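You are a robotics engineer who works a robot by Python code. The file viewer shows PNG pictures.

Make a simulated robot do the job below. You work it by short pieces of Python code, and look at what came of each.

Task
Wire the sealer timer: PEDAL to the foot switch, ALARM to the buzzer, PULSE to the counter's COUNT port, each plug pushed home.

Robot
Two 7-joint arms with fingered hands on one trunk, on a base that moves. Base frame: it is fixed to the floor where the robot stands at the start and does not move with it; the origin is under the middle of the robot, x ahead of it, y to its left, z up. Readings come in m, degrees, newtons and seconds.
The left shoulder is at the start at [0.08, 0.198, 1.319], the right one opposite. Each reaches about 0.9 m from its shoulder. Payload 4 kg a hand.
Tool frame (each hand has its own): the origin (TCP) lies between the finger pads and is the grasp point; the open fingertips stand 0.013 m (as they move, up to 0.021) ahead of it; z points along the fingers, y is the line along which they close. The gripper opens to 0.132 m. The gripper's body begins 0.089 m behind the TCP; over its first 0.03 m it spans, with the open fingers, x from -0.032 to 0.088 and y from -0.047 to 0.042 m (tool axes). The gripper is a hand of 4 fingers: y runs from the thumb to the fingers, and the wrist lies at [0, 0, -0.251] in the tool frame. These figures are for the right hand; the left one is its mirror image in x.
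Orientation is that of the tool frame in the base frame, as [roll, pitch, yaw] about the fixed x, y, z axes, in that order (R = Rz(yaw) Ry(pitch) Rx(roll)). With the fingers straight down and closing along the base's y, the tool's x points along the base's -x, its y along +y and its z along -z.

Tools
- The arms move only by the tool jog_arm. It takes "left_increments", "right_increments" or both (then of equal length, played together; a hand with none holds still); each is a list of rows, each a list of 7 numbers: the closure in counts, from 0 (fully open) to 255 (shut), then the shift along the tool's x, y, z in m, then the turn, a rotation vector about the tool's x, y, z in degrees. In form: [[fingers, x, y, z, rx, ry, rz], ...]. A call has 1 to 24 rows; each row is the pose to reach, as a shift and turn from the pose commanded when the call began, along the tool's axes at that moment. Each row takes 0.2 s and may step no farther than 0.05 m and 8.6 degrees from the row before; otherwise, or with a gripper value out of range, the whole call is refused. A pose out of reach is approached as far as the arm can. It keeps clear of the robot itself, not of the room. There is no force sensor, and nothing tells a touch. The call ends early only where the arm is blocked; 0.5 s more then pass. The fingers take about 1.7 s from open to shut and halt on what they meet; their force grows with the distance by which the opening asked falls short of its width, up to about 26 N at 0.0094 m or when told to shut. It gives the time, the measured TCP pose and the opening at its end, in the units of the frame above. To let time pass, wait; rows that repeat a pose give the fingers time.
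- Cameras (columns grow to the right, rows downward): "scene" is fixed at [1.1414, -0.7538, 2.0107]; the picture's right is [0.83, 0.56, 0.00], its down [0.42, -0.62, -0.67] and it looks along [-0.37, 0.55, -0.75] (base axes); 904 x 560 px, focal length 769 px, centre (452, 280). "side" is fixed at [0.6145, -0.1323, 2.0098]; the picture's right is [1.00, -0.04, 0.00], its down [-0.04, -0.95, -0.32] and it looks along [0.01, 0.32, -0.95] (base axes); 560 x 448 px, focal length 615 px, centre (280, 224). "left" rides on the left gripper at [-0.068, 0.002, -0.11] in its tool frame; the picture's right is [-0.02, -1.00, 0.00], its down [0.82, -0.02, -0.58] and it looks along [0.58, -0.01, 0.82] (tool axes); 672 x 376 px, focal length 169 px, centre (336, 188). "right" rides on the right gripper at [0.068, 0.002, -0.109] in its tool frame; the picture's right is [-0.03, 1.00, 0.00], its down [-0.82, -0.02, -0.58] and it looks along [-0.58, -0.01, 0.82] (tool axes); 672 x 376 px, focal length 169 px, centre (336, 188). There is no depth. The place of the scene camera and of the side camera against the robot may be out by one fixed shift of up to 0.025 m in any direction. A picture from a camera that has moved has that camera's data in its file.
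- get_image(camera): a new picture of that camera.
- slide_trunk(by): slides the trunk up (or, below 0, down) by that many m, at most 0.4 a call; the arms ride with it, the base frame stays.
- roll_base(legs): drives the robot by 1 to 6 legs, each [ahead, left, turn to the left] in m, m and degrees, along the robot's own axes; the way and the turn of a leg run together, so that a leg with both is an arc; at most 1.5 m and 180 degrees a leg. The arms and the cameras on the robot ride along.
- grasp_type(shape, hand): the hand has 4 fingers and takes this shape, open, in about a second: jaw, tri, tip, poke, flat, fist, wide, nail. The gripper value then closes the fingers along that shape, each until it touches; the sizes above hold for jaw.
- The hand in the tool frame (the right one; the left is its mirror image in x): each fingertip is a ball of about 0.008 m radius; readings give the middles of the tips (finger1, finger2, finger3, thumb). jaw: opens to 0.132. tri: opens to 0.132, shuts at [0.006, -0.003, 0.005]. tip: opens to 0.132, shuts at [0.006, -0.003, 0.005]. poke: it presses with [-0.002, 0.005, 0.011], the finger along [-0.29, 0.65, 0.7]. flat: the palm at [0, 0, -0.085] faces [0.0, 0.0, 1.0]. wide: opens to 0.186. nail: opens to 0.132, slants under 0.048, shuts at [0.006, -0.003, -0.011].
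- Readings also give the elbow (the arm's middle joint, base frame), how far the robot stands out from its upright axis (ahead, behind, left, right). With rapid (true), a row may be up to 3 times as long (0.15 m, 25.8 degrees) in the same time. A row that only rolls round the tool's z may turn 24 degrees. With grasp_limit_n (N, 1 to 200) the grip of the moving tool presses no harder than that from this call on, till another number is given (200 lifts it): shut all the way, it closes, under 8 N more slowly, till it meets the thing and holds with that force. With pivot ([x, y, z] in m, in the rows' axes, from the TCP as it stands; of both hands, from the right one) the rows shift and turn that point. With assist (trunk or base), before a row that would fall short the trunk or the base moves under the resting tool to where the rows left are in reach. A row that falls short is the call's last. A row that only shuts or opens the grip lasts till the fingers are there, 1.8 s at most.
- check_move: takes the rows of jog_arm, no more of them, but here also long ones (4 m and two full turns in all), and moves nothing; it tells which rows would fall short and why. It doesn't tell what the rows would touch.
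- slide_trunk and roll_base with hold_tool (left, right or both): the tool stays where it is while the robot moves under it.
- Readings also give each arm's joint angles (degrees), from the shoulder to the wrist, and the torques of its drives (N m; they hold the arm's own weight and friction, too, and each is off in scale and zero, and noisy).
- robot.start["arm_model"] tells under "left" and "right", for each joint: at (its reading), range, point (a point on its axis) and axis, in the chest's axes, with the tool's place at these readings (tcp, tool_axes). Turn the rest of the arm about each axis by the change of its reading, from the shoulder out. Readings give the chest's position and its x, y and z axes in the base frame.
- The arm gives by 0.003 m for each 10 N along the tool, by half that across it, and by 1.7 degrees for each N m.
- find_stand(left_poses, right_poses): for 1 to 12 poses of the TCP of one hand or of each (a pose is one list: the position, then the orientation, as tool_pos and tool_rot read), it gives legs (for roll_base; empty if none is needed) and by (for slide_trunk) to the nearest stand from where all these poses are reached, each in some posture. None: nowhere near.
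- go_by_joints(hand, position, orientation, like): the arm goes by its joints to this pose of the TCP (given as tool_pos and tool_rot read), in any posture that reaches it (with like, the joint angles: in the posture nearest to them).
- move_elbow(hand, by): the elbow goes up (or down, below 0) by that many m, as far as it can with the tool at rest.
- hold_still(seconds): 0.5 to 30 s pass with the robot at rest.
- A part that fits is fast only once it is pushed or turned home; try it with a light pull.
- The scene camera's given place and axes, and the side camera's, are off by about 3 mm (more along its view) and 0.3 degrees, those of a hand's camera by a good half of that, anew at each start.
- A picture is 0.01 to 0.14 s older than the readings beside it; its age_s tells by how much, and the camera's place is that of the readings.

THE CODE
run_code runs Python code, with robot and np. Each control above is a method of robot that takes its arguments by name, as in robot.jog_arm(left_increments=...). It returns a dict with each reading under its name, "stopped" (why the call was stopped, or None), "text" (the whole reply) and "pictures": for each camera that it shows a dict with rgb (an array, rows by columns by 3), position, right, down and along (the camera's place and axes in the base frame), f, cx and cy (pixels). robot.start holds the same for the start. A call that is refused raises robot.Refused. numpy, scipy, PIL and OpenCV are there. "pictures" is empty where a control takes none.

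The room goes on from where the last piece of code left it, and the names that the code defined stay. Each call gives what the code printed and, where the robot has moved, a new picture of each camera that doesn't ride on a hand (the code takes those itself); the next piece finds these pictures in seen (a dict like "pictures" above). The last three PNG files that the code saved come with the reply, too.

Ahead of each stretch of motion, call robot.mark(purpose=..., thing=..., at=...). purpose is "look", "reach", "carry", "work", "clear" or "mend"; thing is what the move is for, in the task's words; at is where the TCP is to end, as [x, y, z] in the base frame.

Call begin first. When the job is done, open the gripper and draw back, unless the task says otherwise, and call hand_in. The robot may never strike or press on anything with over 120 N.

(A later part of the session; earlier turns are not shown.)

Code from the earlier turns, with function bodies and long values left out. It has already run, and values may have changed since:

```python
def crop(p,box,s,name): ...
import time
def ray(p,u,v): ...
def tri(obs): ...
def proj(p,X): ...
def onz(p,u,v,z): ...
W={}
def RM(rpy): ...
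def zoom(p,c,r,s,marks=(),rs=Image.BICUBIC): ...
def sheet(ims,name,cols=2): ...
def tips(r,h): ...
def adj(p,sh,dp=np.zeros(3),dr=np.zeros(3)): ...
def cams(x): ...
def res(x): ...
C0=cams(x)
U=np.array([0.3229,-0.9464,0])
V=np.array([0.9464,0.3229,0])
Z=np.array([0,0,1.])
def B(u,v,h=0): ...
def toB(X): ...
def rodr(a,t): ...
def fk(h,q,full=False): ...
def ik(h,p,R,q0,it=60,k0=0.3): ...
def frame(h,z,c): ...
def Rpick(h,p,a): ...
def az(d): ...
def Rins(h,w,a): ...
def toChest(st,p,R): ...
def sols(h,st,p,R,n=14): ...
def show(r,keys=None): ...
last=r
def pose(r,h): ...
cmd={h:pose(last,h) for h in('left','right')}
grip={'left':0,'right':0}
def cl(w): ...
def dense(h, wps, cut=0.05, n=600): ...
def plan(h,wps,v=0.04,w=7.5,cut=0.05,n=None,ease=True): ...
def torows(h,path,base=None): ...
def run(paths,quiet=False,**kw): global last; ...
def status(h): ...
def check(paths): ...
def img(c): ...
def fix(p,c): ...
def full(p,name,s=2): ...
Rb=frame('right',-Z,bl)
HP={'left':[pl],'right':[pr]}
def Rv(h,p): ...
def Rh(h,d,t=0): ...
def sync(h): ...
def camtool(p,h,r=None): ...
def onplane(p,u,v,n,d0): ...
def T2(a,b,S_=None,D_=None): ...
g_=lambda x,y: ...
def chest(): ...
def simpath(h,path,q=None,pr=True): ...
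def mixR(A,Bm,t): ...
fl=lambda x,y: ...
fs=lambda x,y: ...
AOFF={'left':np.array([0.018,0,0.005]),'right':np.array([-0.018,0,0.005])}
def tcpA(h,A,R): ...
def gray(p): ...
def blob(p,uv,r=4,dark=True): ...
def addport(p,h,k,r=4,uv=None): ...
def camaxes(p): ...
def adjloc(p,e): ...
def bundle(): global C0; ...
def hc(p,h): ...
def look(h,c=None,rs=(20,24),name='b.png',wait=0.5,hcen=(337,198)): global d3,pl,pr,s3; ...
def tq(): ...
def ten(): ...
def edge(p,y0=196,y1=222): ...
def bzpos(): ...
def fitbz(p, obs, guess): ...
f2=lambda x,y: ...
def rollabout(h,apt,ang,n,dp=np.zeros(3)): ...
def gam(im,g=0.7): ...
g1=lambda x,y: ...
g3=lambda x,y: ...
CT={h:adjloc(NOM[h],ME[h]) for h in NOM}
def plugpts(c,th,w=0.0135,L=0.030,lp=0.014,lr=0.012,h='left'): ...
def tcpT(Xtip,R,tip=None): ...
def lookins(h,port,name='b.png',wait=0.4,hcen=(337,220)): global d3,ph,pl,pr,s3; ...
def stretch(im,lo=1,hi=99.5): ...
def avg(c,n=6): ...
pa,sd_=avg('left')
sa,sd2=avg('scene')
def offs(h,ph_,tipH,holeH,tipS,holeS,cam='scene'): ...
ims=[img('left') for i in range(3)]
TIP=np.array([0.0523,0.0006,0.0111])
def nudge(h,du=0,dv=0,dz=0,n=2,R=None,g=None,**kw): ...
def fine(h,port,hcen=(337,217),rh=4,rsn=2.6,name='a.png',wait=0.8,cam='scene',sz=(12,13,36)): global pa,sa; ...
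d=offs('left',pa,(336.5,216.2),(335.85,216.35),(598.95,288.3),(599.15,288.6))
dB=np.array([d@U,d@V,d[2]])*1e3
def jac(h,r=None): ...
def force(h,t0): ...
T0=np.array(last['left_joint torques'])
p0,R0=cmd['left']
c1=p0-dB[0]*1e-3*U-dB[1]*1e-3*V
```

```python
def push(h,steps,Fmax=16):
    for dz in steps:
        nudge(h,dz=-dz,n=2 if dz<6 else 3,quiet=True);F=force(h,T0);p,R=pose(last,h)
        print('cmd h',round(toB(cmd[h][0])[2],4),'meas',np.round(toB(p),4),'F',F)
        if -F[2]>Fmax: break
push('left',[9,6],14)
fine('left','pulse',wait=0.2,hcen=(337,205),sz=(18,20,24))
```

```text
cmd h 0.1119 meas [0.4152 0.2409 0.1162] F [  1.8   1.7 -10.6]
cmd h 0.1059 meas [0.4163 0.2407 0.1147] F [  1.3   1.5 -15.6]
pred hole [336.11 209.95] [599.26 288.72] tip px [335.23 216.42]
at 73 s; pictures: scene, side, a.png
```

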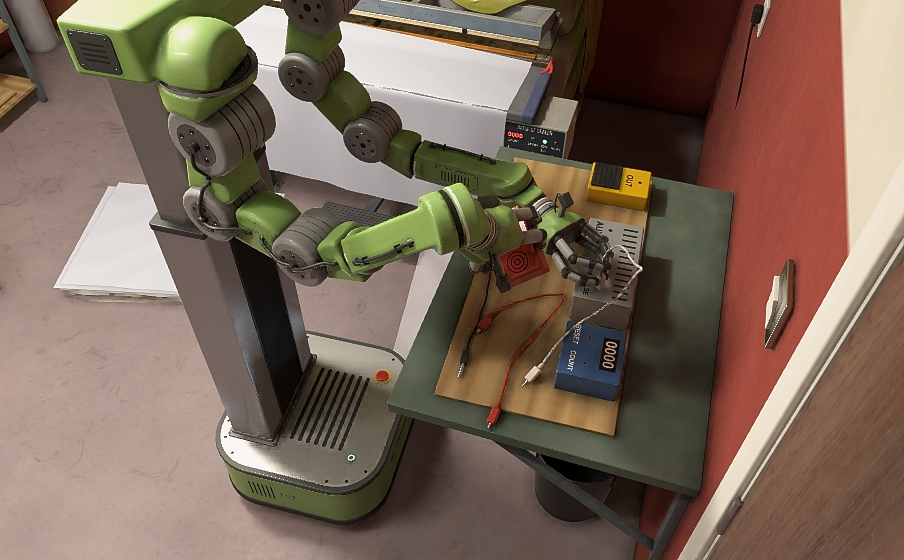

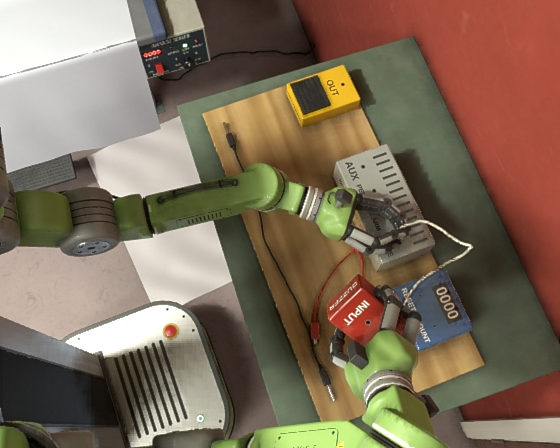

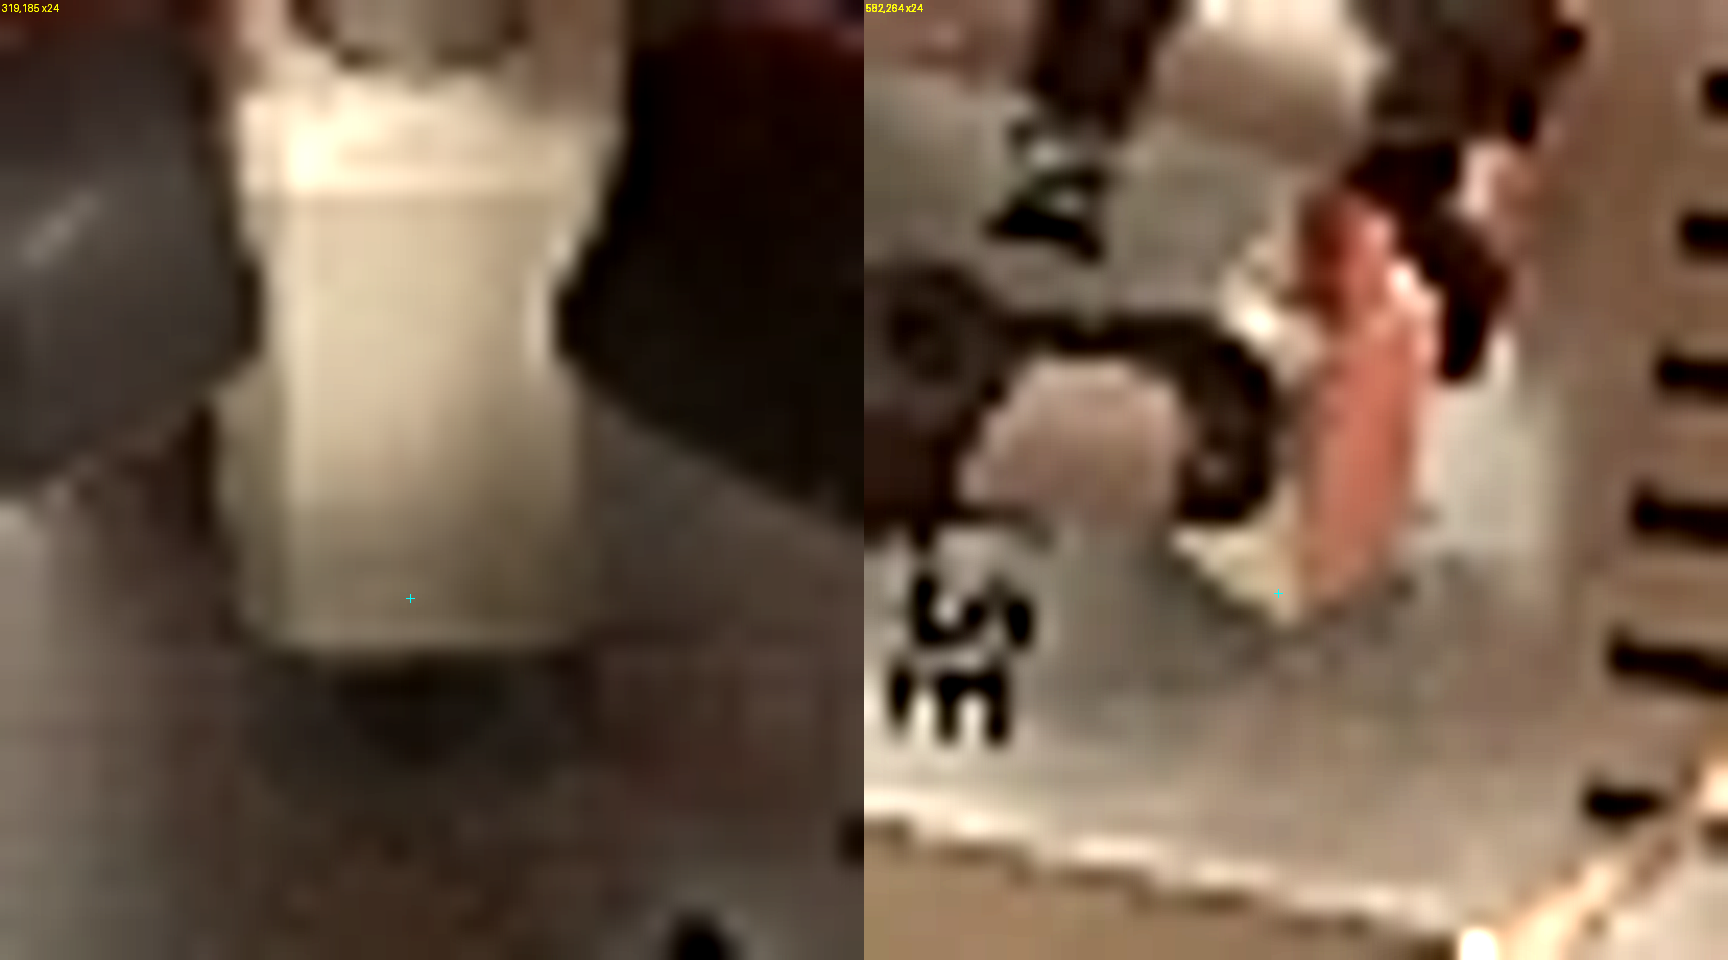

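```python
def push(h,steps,Fmax=16,lat=0.25):
    F=force(h,T0)
    for dz in steps:
        du,dv=np.clip(-lat*F[:2],-0.8,0.8)
        nudge(h,du,dv,-dz,n=2 if dz<6 else 3,quiet=True);F=force(h,T0);p,R=pose(last,h)
        print('cmd h',round(toB(cmd[h][0])[2],4),'meas',np.round(toB(p),4),'F',F)
        if -F[2]>Fmax: break
push('left',[5,4],20)
fine('left','pulse',wait=0.2,hcen=(337,205),sz=(18,20,24))
```

```text
cmd h 0.1009 meas [0.417  0.2416 0.1113] F [  2.    3.3 -16.6]
cmd h 0.0969 meas [0.4168 0.2415 0.1109] F [ -1.6   0.3 -21.6]
pred hole [337.01 206.68] [599.26 288.72] tip px [335.23 216.42]
at 78 s; pictures: scene, side, a.png
```

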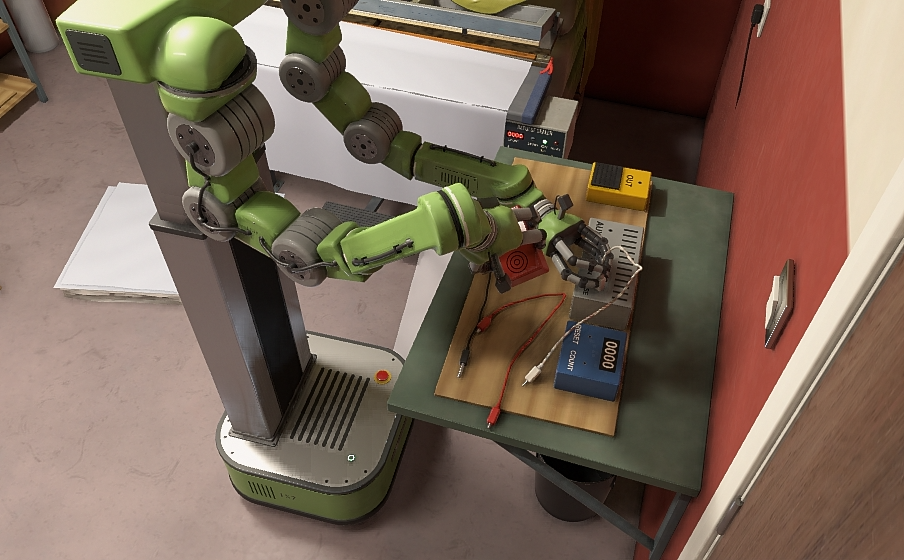

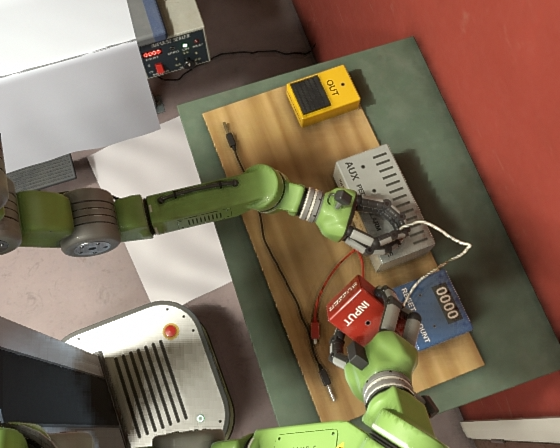

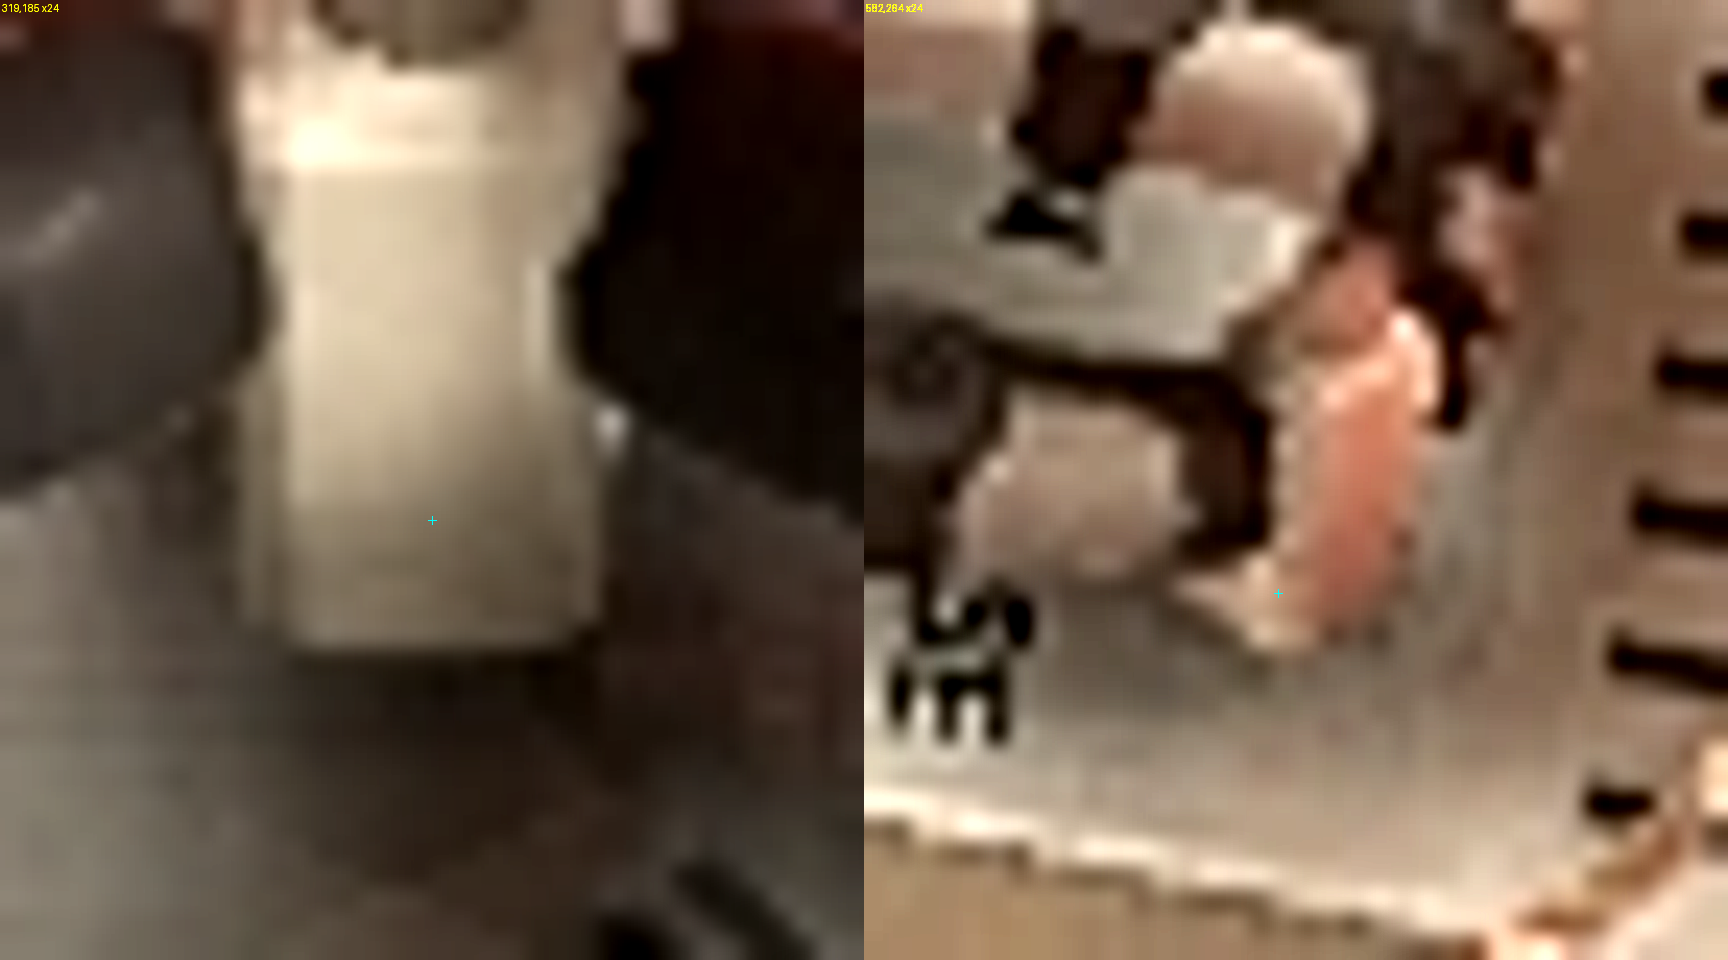

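```python
nudge('left',0.2,0,16.5,n=3,quiet=True);print('cmd h',round(toB(cmd['left'][0])[2],4),'meas',np.round(toB(last['left_tool_pos']),4),force('left',T0))
fine('left','pulse',wait=0.1,hcen=(337,205),sz=(18,20,24))
s3=img('scene');d3=img('side')
sheet([zoom(s3,(530,350),(85,90),5),zoom(d3,(365,320),(85,90),5)],'b.png')
```

```text
cmd h 0.1134 meas [0.4166 0.241  0.1109] [-2.2 -5.8  1.9]
pred hole [334.29 207.52] [599.26 288.72] tip px [335.23 216.42]
at 79 s; pictures: scene, side, a.png, b.png
```

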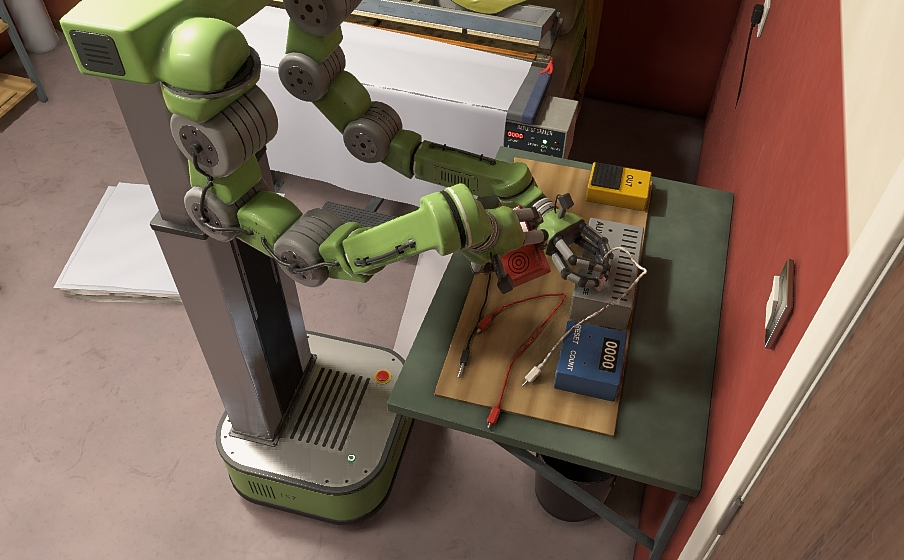

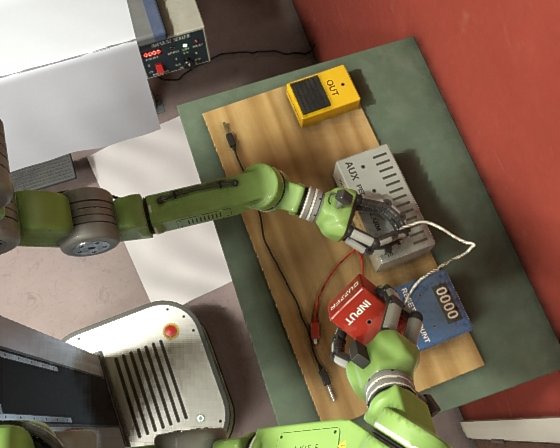

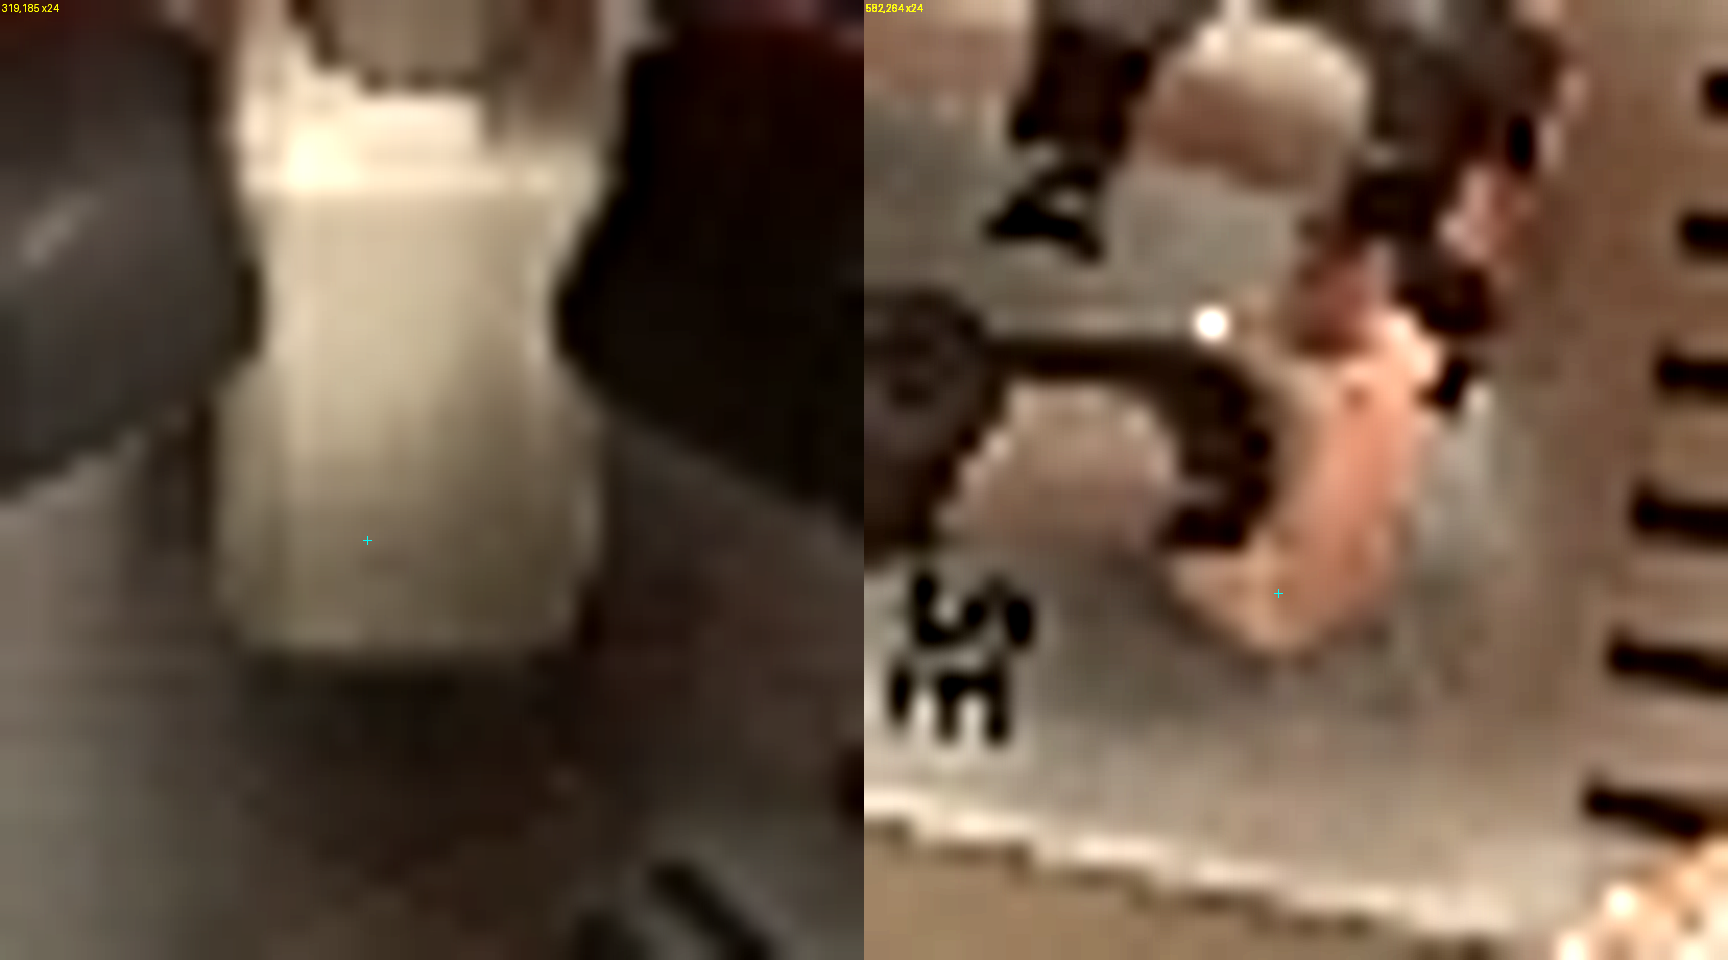

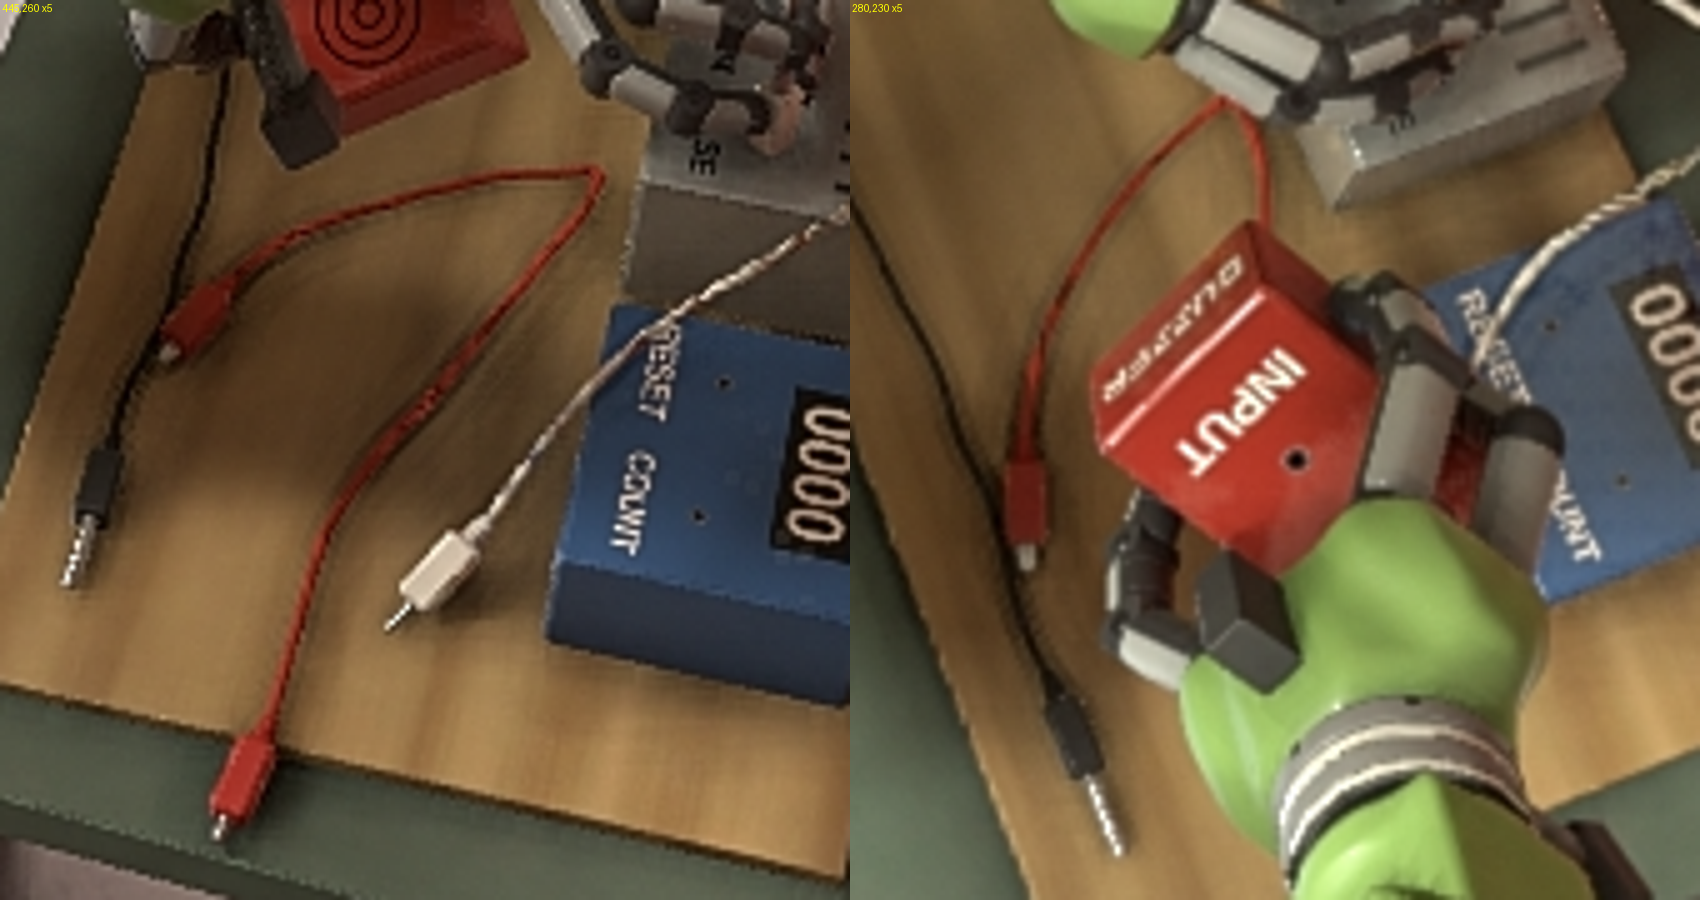

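```python
p0,R0=cmd['left'];zt=R0[:,2]
robot.mark(purpose='clear',thing='white plug in PULSE',at=(p0-0.06*zt).tolist())
pn=p0+0.001*V-0.002*Z
run({'left':[(pn,R0,255),(pn,R0,cl(0.028))]});show(last,['left_finger'])
grip['left']=cl(0.028);sync('left');sync('right')
p0,R0=cmd['left']
RLb=Rv('left',-U);preB=B(0.108,0.034,0.095)
pl_=plan('left',[(p0-0.07*zt+0.012*Z,R0,cl(0.03)),(B(0.24,0.11,0.15),mixR(R0,RLb,0.45),cl(0.03)),(preB,RLb,cl(0.03))],v=0.04,w=8,cut=0.06)
Rb2=rodr(Z,np.radians(8))@Rb;bzt=B(0.318,0.105,0.055)
pr_=plan('right',[(B(0.43,0.10,0.16),mixR(cmd['right'][1],Rb2,0.6),255),(bzt+0.03*Z,Rb2,255),(bzt,Rb2,255)],v=0.03,w=6,cut=0.06)
d=9;prr=[(cmd['right'][0],cmd['right'][1],255)]*d+pr_
print(len(pl_),len(prr))
simpath('left',pl_[1::3]);simpath('right',pr_[1::2]);c=check({'left':pl_,'right':prr})
for i in range(6,len(prr),2): print(i,np.round(toB(pl_[min(i,len(pl_)-1)][0]),2),np.round(toB(prr[i][0]),2))
```

```text
left t 80.5 B [0.4172 0.2405 0.1112] err mm(uvz) [ 1.4 -1.7 -0.2] rot err [ 0.3 -0.4  0.1] w 0.0278 q [-6.9, -16.0, 48.4, 56.2, 87.7, -37.6, 19.0]
left_fingertips [[-0.0182, 0.023, 0.0048], [0.0174, 0.0214, 0.0049], [0.0174, -0.0222, 0.0044], [-0.0175, -0.0226, 0.0055]]
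15 22
[ -2 -28  55  65  87 -45  24] 0.0 elbow [ 0.22 -0.3   0.19]
[ 13 -36  71  68  79 -82  42] 0.0 elbow [ 0.21 -0.31  0.22]
[  20  -32   81   64   81 -116   52] 0.0 elbow [ 0.2  -0.28  0.25]
[  20  -27   84   58   76 -138   52] 0.0 elbow [ 0.19 -0.26  0.26]
[  17  -25   82   57   64 -150   46] 0.0 elbow [ 0.19 -0.25  0.26]
[  8 -15  80  68 152 156 -75] 0.0 elbow [ 0.63 -0.21  0.27]
[ -3 -15  76  71 144 150 -60] 0.0 elbow [ 0.61 -0.21  0.26]
[-13 -11  71  67 137 146 -45] 0.0 elbow [ 0.58 -0.2   0.25]
[-22  -3  65  60 131 143 -32] 0.0 elbow [ 0.55 -0.19  0.26]
[-30   8  56  50 128 141 -18] 0.0 elbow [ 0.52 -0.16  0.27]
[-34  19  43  43 131 134  -6] 0.0 elbow [ 0.49 -0.15  0.27]
every row is in reach
left fingertips at the last pose, as now bent (base frame): [[0.569, 0.411, 0.939], [0.557, 0.445, 0.939], [0.516, 0.431, 0.939], [0.527, 0.397, 0.939]]
right fingertips at the last pose, as now bent (base frame): [[0.643, 0.22, 0.898], [0.638, 0.255, 0.898], [0.716, 0.268, 0.897], [0.721, 0.233, 0.898]]
6 [0.26 0.12 0.15] [0.56 0.1  0.29]
8 [0.21 0.09 0.14] [0.56 0.1  0.29]
10 [0.17 0.07 0.12] [0.53 0.1  0.26]
12 [0.13 0.05 0.11] [0.49 0.1  0.21]
14 [0.11 0.03 0.1 ] [0.45 0.1  0.18]
16 [0.11 0.03 0.1 ] [0.4  0.1  0.14]
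18 [0.11 0.03 0.1 ] [0.35 0.1  0.11]
20 [0.11 0.03 0.1 ] [0.32 0.1  0.06]
at 81 s; pictures: scene, side
```

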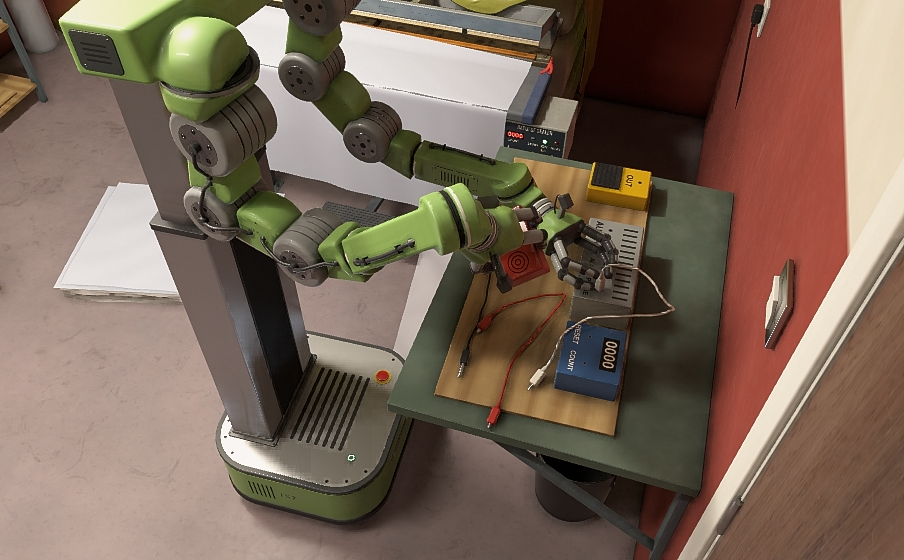

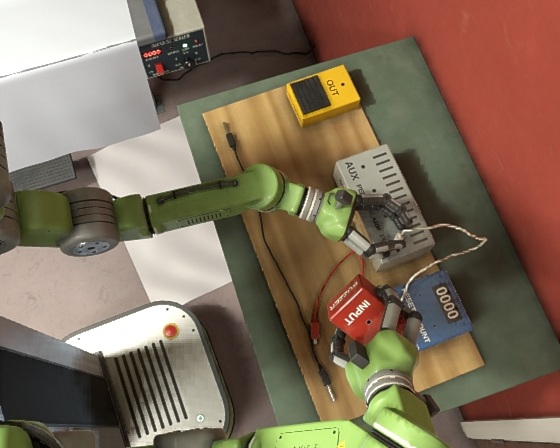

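```python
robot.mark(purpose='carry',thing='buzzer',at=B(0.318,0.105,0.028).tolist())
run({'left':pl_,'right':prr});tq()
pl=img('left');pr=img('right');HP['left'].append(pl);HP['right'].append(pr);full(pl,'a.png');full(pr,'b.png')
```

```text
left t 86.4 B [0.1074 0.0342 0.0977] err mm(uvz) [-0.6  0.3  2.7] rot err [ 0.2  0.1 -0.6] w 0.0293 q [16.4, -26.3, 84.1, 55.6, 61.7, -150.1, 45.4]
right t 86.4 B [0.3205 0.1062 0.0537] err mm(uvz) [ 2.6  1.2 -1.3] rot err [ 0.2  0.5 -0.3] w 0.063 q [-33.9, 19.6, 39.7, 46.4, 130.0, 133.9, -6.0]
  tq L [0.35, 8.89, 12.01, 6.06, -0.17, 0.1, 0.0] R [-0.49, 19.89, 15.31, 8.26, 0.03, -0.12, 0.08] Lpos [0.1074 0.0342 0.0977] w 0.0293 0.063
at 86 s; pictures: scene, side, a.png, b.png
```

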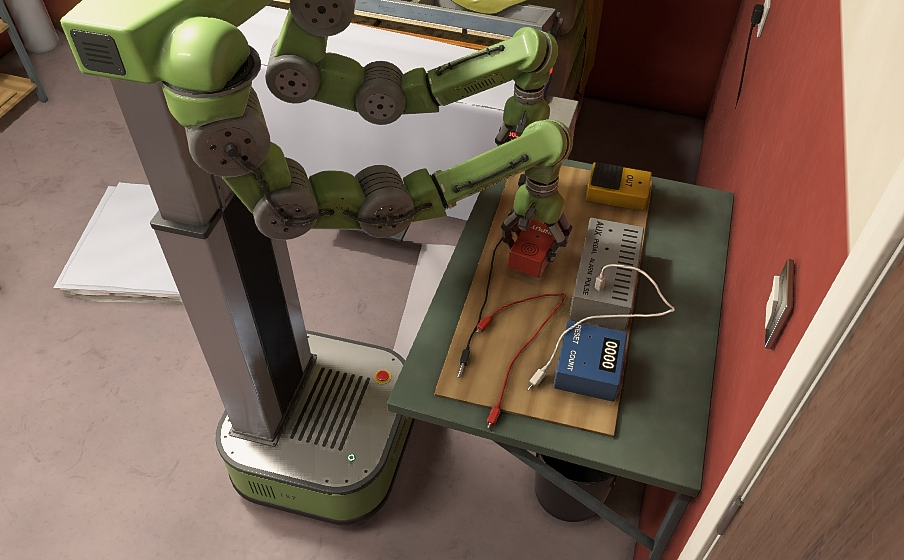

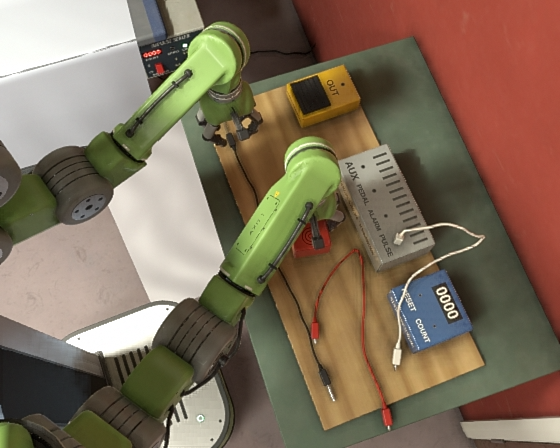

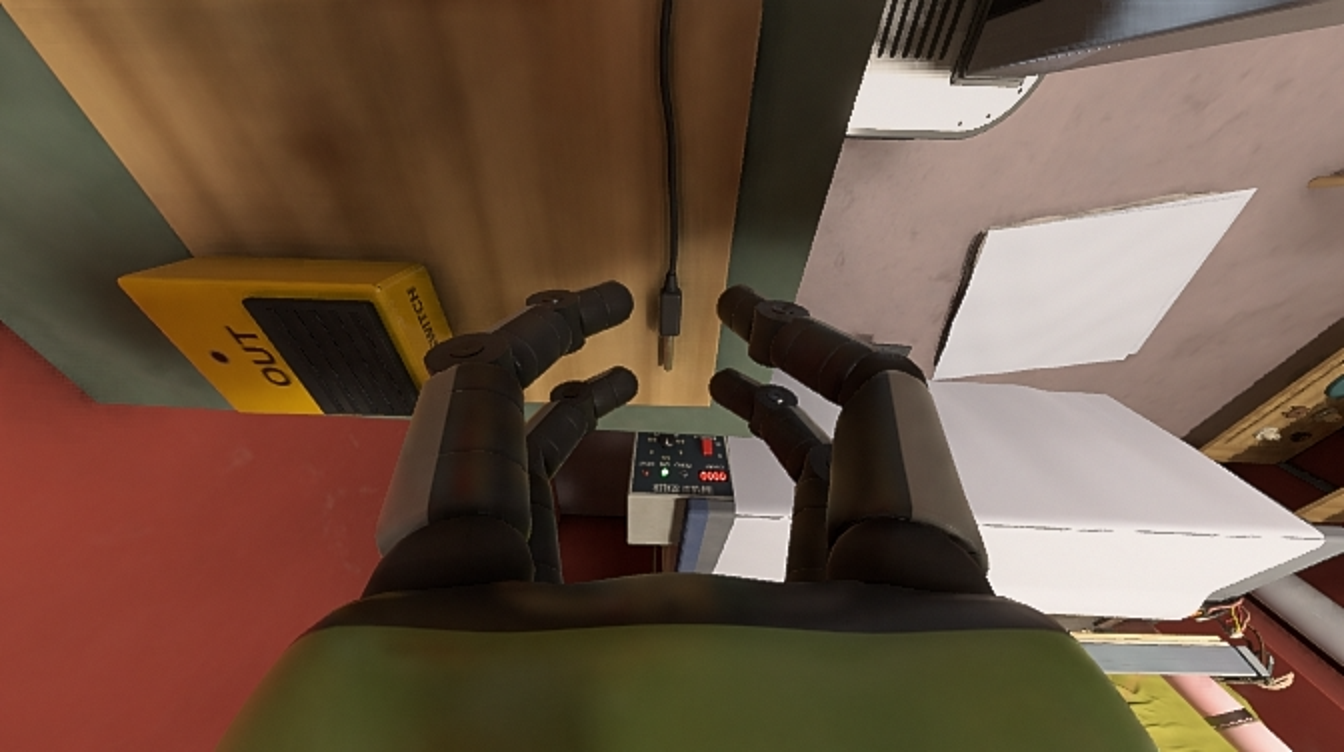

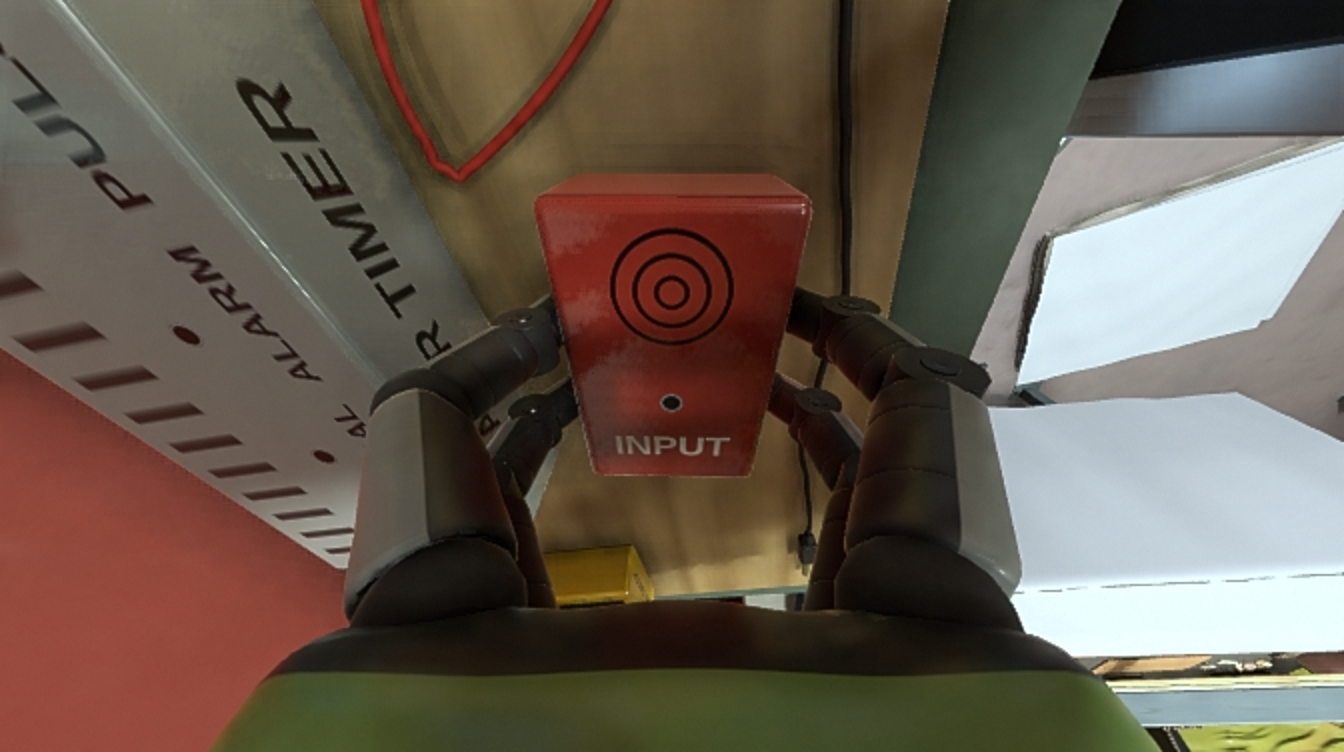

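```python
T0=np.array(last['right_joint torques'])
nudge('right',-1.5,0,-22,n=4);F=force('right',T0);print(F)
for i in range(3):
    if F[2]<-2.5: break
    nudge('right',0,0,-2,n=1);F=force('right',T0);print(F)
s3=img('scene');d3=img('side')
sheet([zoom(s3,(485,323),(18,18),17),zoom(s3,(538,378),(18,18),17),zoom(s3,(494,417),(18,18),17),zoom(d3,(315,333),(18,18),17),zoom(d3,(397,358),(18,18),17),zoom(d3,(387,418),(18,18),17)],'a.png',3)
```

```text
right t 87.9 B [0.3178 0.1064 0.0337] err mm(uvz) [1.3 1.4 0.7] rot err [ 0.3  0.2 -0.2] w 0.063 q [-34.0, 20.3, 36.0, 47.0, 133.0, 129.4, -2.9]
[ 0.6 -0.8 -0.8]
right t 88.4 B [0.3176 0.1064 0.0332] err mm(uvz) [1.1 1.5 2.2] rot err [ 0.4  0.2 -0.3] w 0.063 q [-34.1, 20.4, 35.8, 47.0, 133.2, 129.1, -2.7]
[-1.4  0.4 -3.6]
at 88 s; pictures: scene, side, a.png
```

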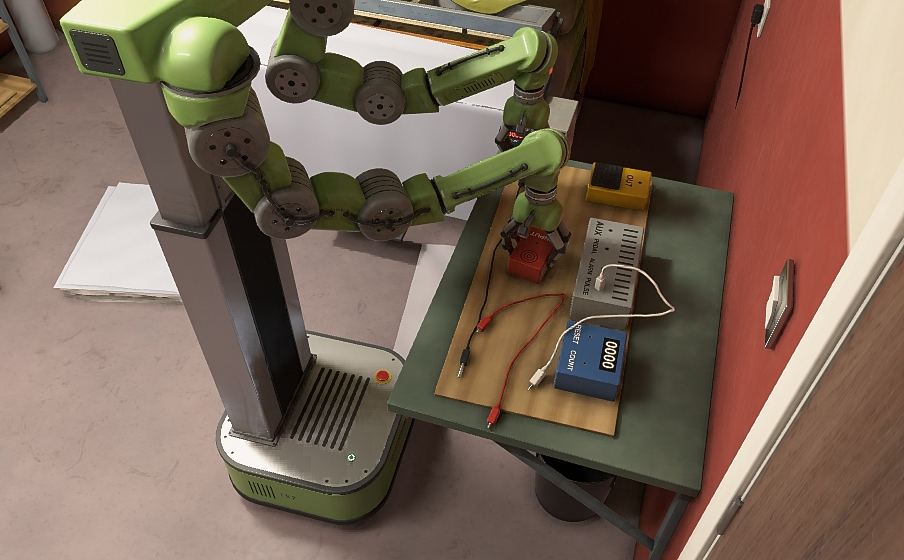

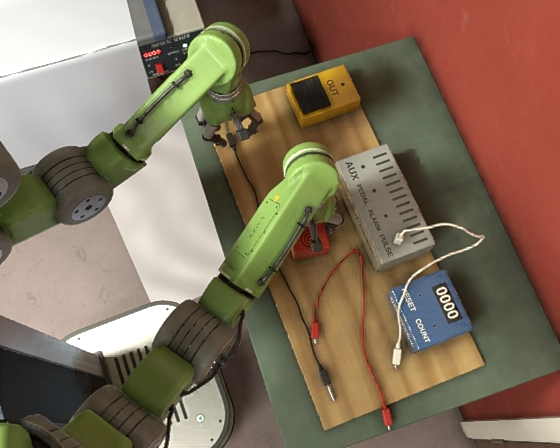

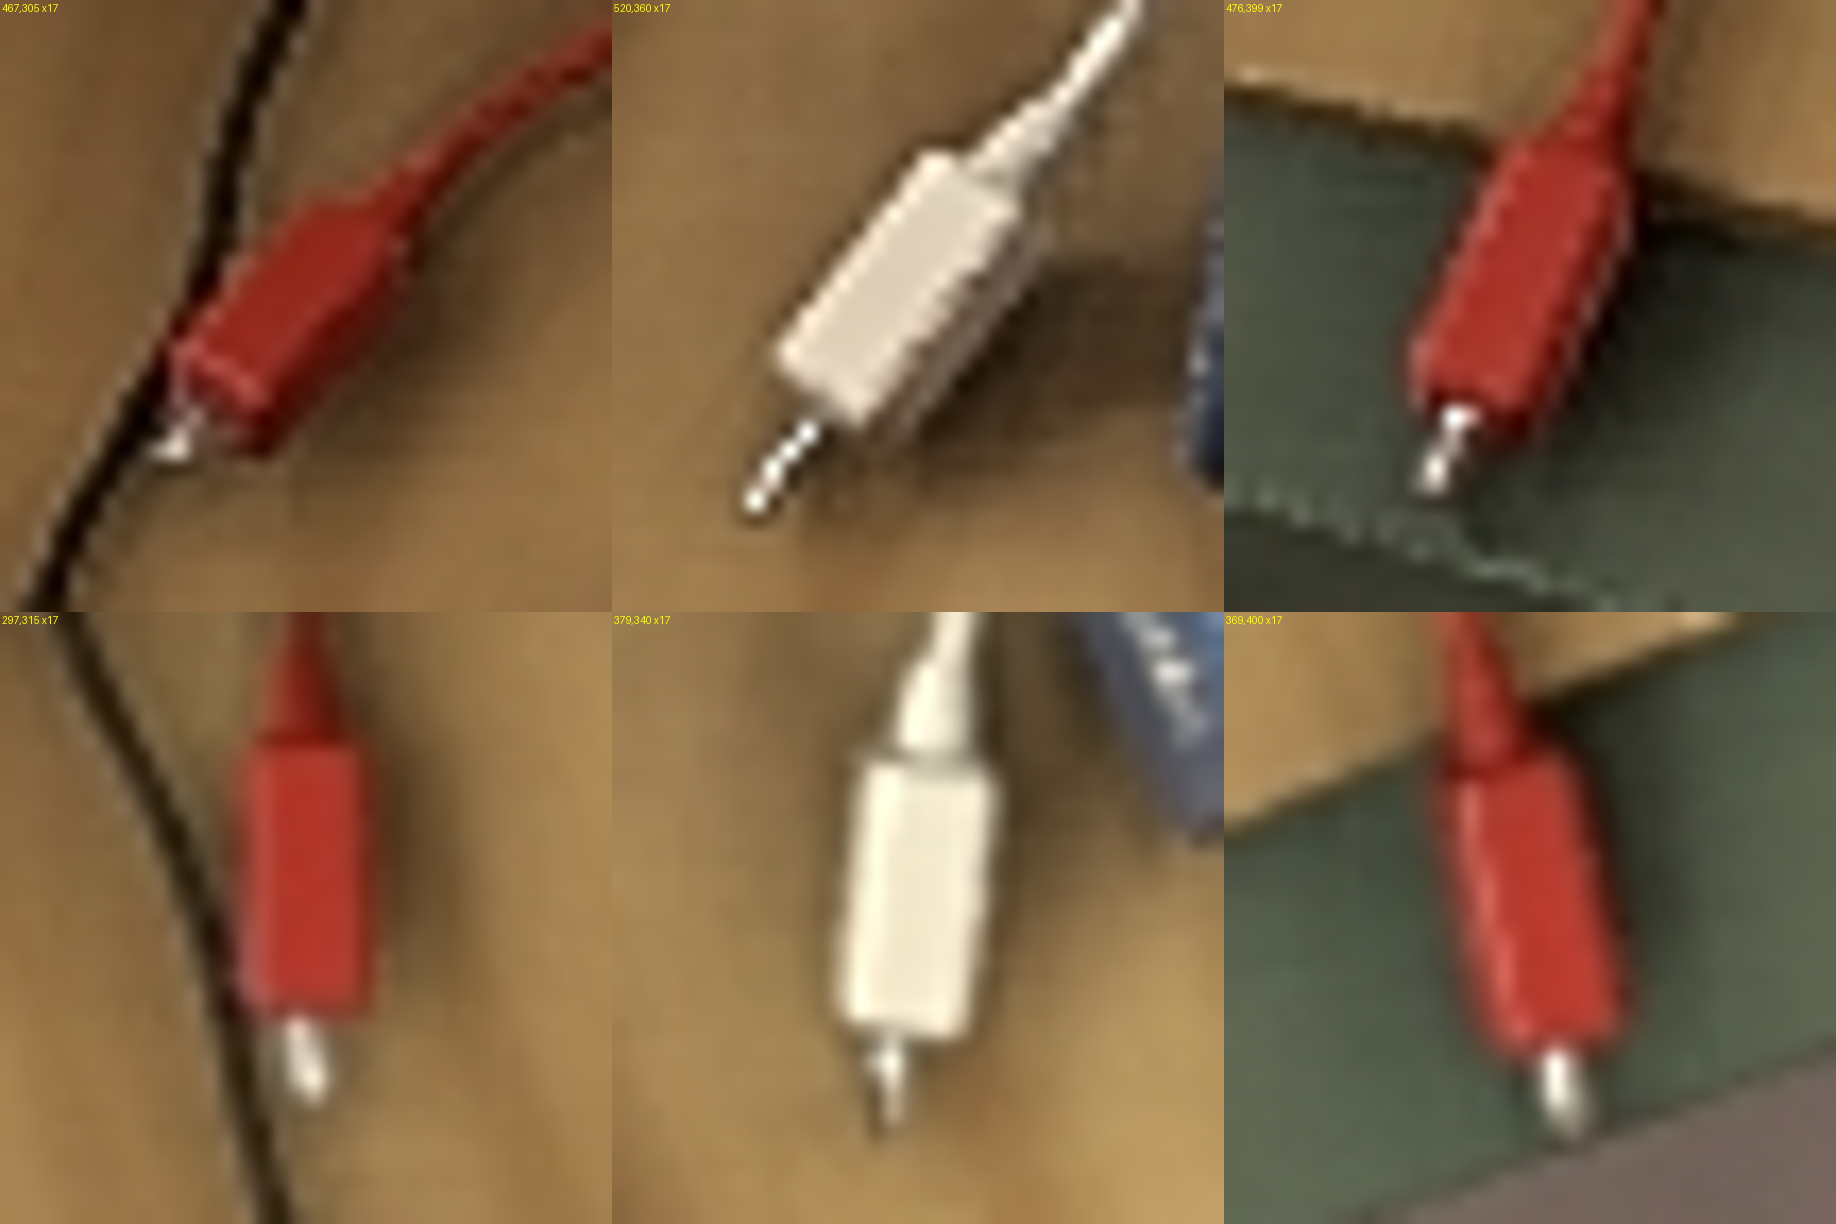

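```python
def px(x0,y0,s,ox=0,oy=0): return lambda x,y:(x0+(x-ox)/s,y0+(y-oy)/s)
def T3(a,b):
    X,e=tri([(C0['scene'],*a),(C0['side'],*b)]);return X,e[0]
PL={}
for nm,fa,fb,pts_ in [('redL',px(467,305,17),px(297,315,17,0,612),[((165,455),(312,1102)),((290,328),(307,880)),((372,225),(302,752))]),
 ('whiteR',px(520,360,17,612),px(379,340,17,612,612),[((752,505),(885,1130)),((912,300),(915,897)),((985,190),(930,765))]),
 ('redR',px(476,399,17,1224),px(369,400,17,1224,612),[((1428,490),(1568,1135)),((1522,292),(1528,905)),((1585,160),(1495,765))])]:
    Q=[T3(fa(*a),fb(*b)) for a,b in pts_];ax=Q[0][0]-Q[2][0];L_=np.linalg.norm(ax);ax/=L_
    print(nm,'tip',np.round(toB(Q[0][0]),4),'centre',np.round(toB(Q[1][0]),4),'rear',np.round(toB(Q[2][0]),4),'axis',np.round([ax@U,ax@V,ax[2]],2),round(L_,4),[round(q[1]*1e3,1) for q in Q]);PL[nm]=(Q[1][0],ax)
```

```text
redL tip [0.5312 0.0398 0.01  ] centre [0.5085 0.0486 0.0078] rear [0.4955 0.0538 0.012 ] axis [ 0.93 -0.36 -0.05] 0.0384 [0.1, 0.1, 1.1]
whiteR tip [0.6279 0.1583 0.0034] centre [0.6067 0.1696 0.0153] rear [0.595  0.1751 0.0214] axis [ 0.8  -0.41 -0.44] 0.041 [0.0, 0.6, 0.1]
redR tip [ 0.7196  0.1064 -0.001 ] centre [0.697  0.111  0.0031] rear [0.6825 0.1135 0.0067] axis [ 0.96 -0.18 -0.2 ] 0.0385 [0.6, 0.3, 0.8]
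at 88 s; pictures: none, as the robot has not moved
```

```python
def Rgrasp(h,ax,a):
    # hand whose lower pair pinches a plug with axis ax; a = lean of the plug away from the palm
    ax=ax/np.linalg.norm(ax);dn=-Z-ax*(-Z@ax);dn/=np.linalg.norm(dn);a=np.radians(a)
    return frame(h,np.cos(a)*dn+np.sin(a)*ax,-(np.cos(a)*ax-np.sin(a)*dn))
p0,R0=cmd['right']
robot.mark(purpose='clear',thing='buzzer',at=(p0+0.06*Z).tolist())
run({'right':[(p0+0.002*Z,R0,cl(0.088))]},quiet=True)
sync('right');p0,R0=cmd['right']
cR,aR=PL['redR'];RG=Rgrasp('right',aR,6.5);AR=cR-0.007*aR+0.0005*Z
print('B height',toB(tcpA('right',AR,RG)+RG@np.array([0.018,0,0.005])))
pre=tcpA('right',AR+0.045*Z,RG)
rz=lambda d,R:rodr(Z,np.radians(d))@R
path=plan('right',[(p0+0.055*Z,R0,cl(0.09)),(B(0.42,0.09,0.12),rz(-60,R0),cl(0.06)),(B(0.57,0.09,0.11),rz(-130,R0),cl(0.035)),(pre,RG,cl(0.028))],v=0.04,w=8.3,cut=0.05)
print(len(path));simpath('right',path[2::4]+path[-1:]);c=check({'right':path})
```

```text
B height [0.65504341 0.11900874 0.00812881]
25
[-32  17  47  46 123 144  -4] 0.0 elbow [ 0.5  -0.15  0.27]
[-27   7  58  50 114 154  14] 0.0 elbow [ 0.53 -0.16  0.27]
[-21  -1  66  52 108 161  34] 0.0 elbow [ 0.55 -0.18  0.26]
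[-12  -7  69  55 107 163  56] 0.0 elbow [ 0.58 -0.19  0.26]
[ -2  -7  65  60 108 162  79] 0.0 elbow [ 0.61 -0.19  0.24]
[  8   2  45  70 115 159 106] 0.0 elbow [ 0.63 -0.18  0.21]
[ 11   5  39  71 120 155 117] 0.0 elbow [ 0.64 -0.17  0.21]
right hand would fall short: row 24 (row 24: joint 3, 7 at its end (1 is at the shoulder); short by 0.002 m and 43.0 degrees; another posture of the arm reaches the last pose; with assist the robot looks for a place from which the rows are in reach)
right fingertips at the last pose, as now bent (base frame): [[0.839, -0.065, 0.899], [0.843, -0.1, 0.895], [0.759, -0.112, 0.895], [0.755, -0.076, 0.9]]
at 89 s; pictures: scene, side
```

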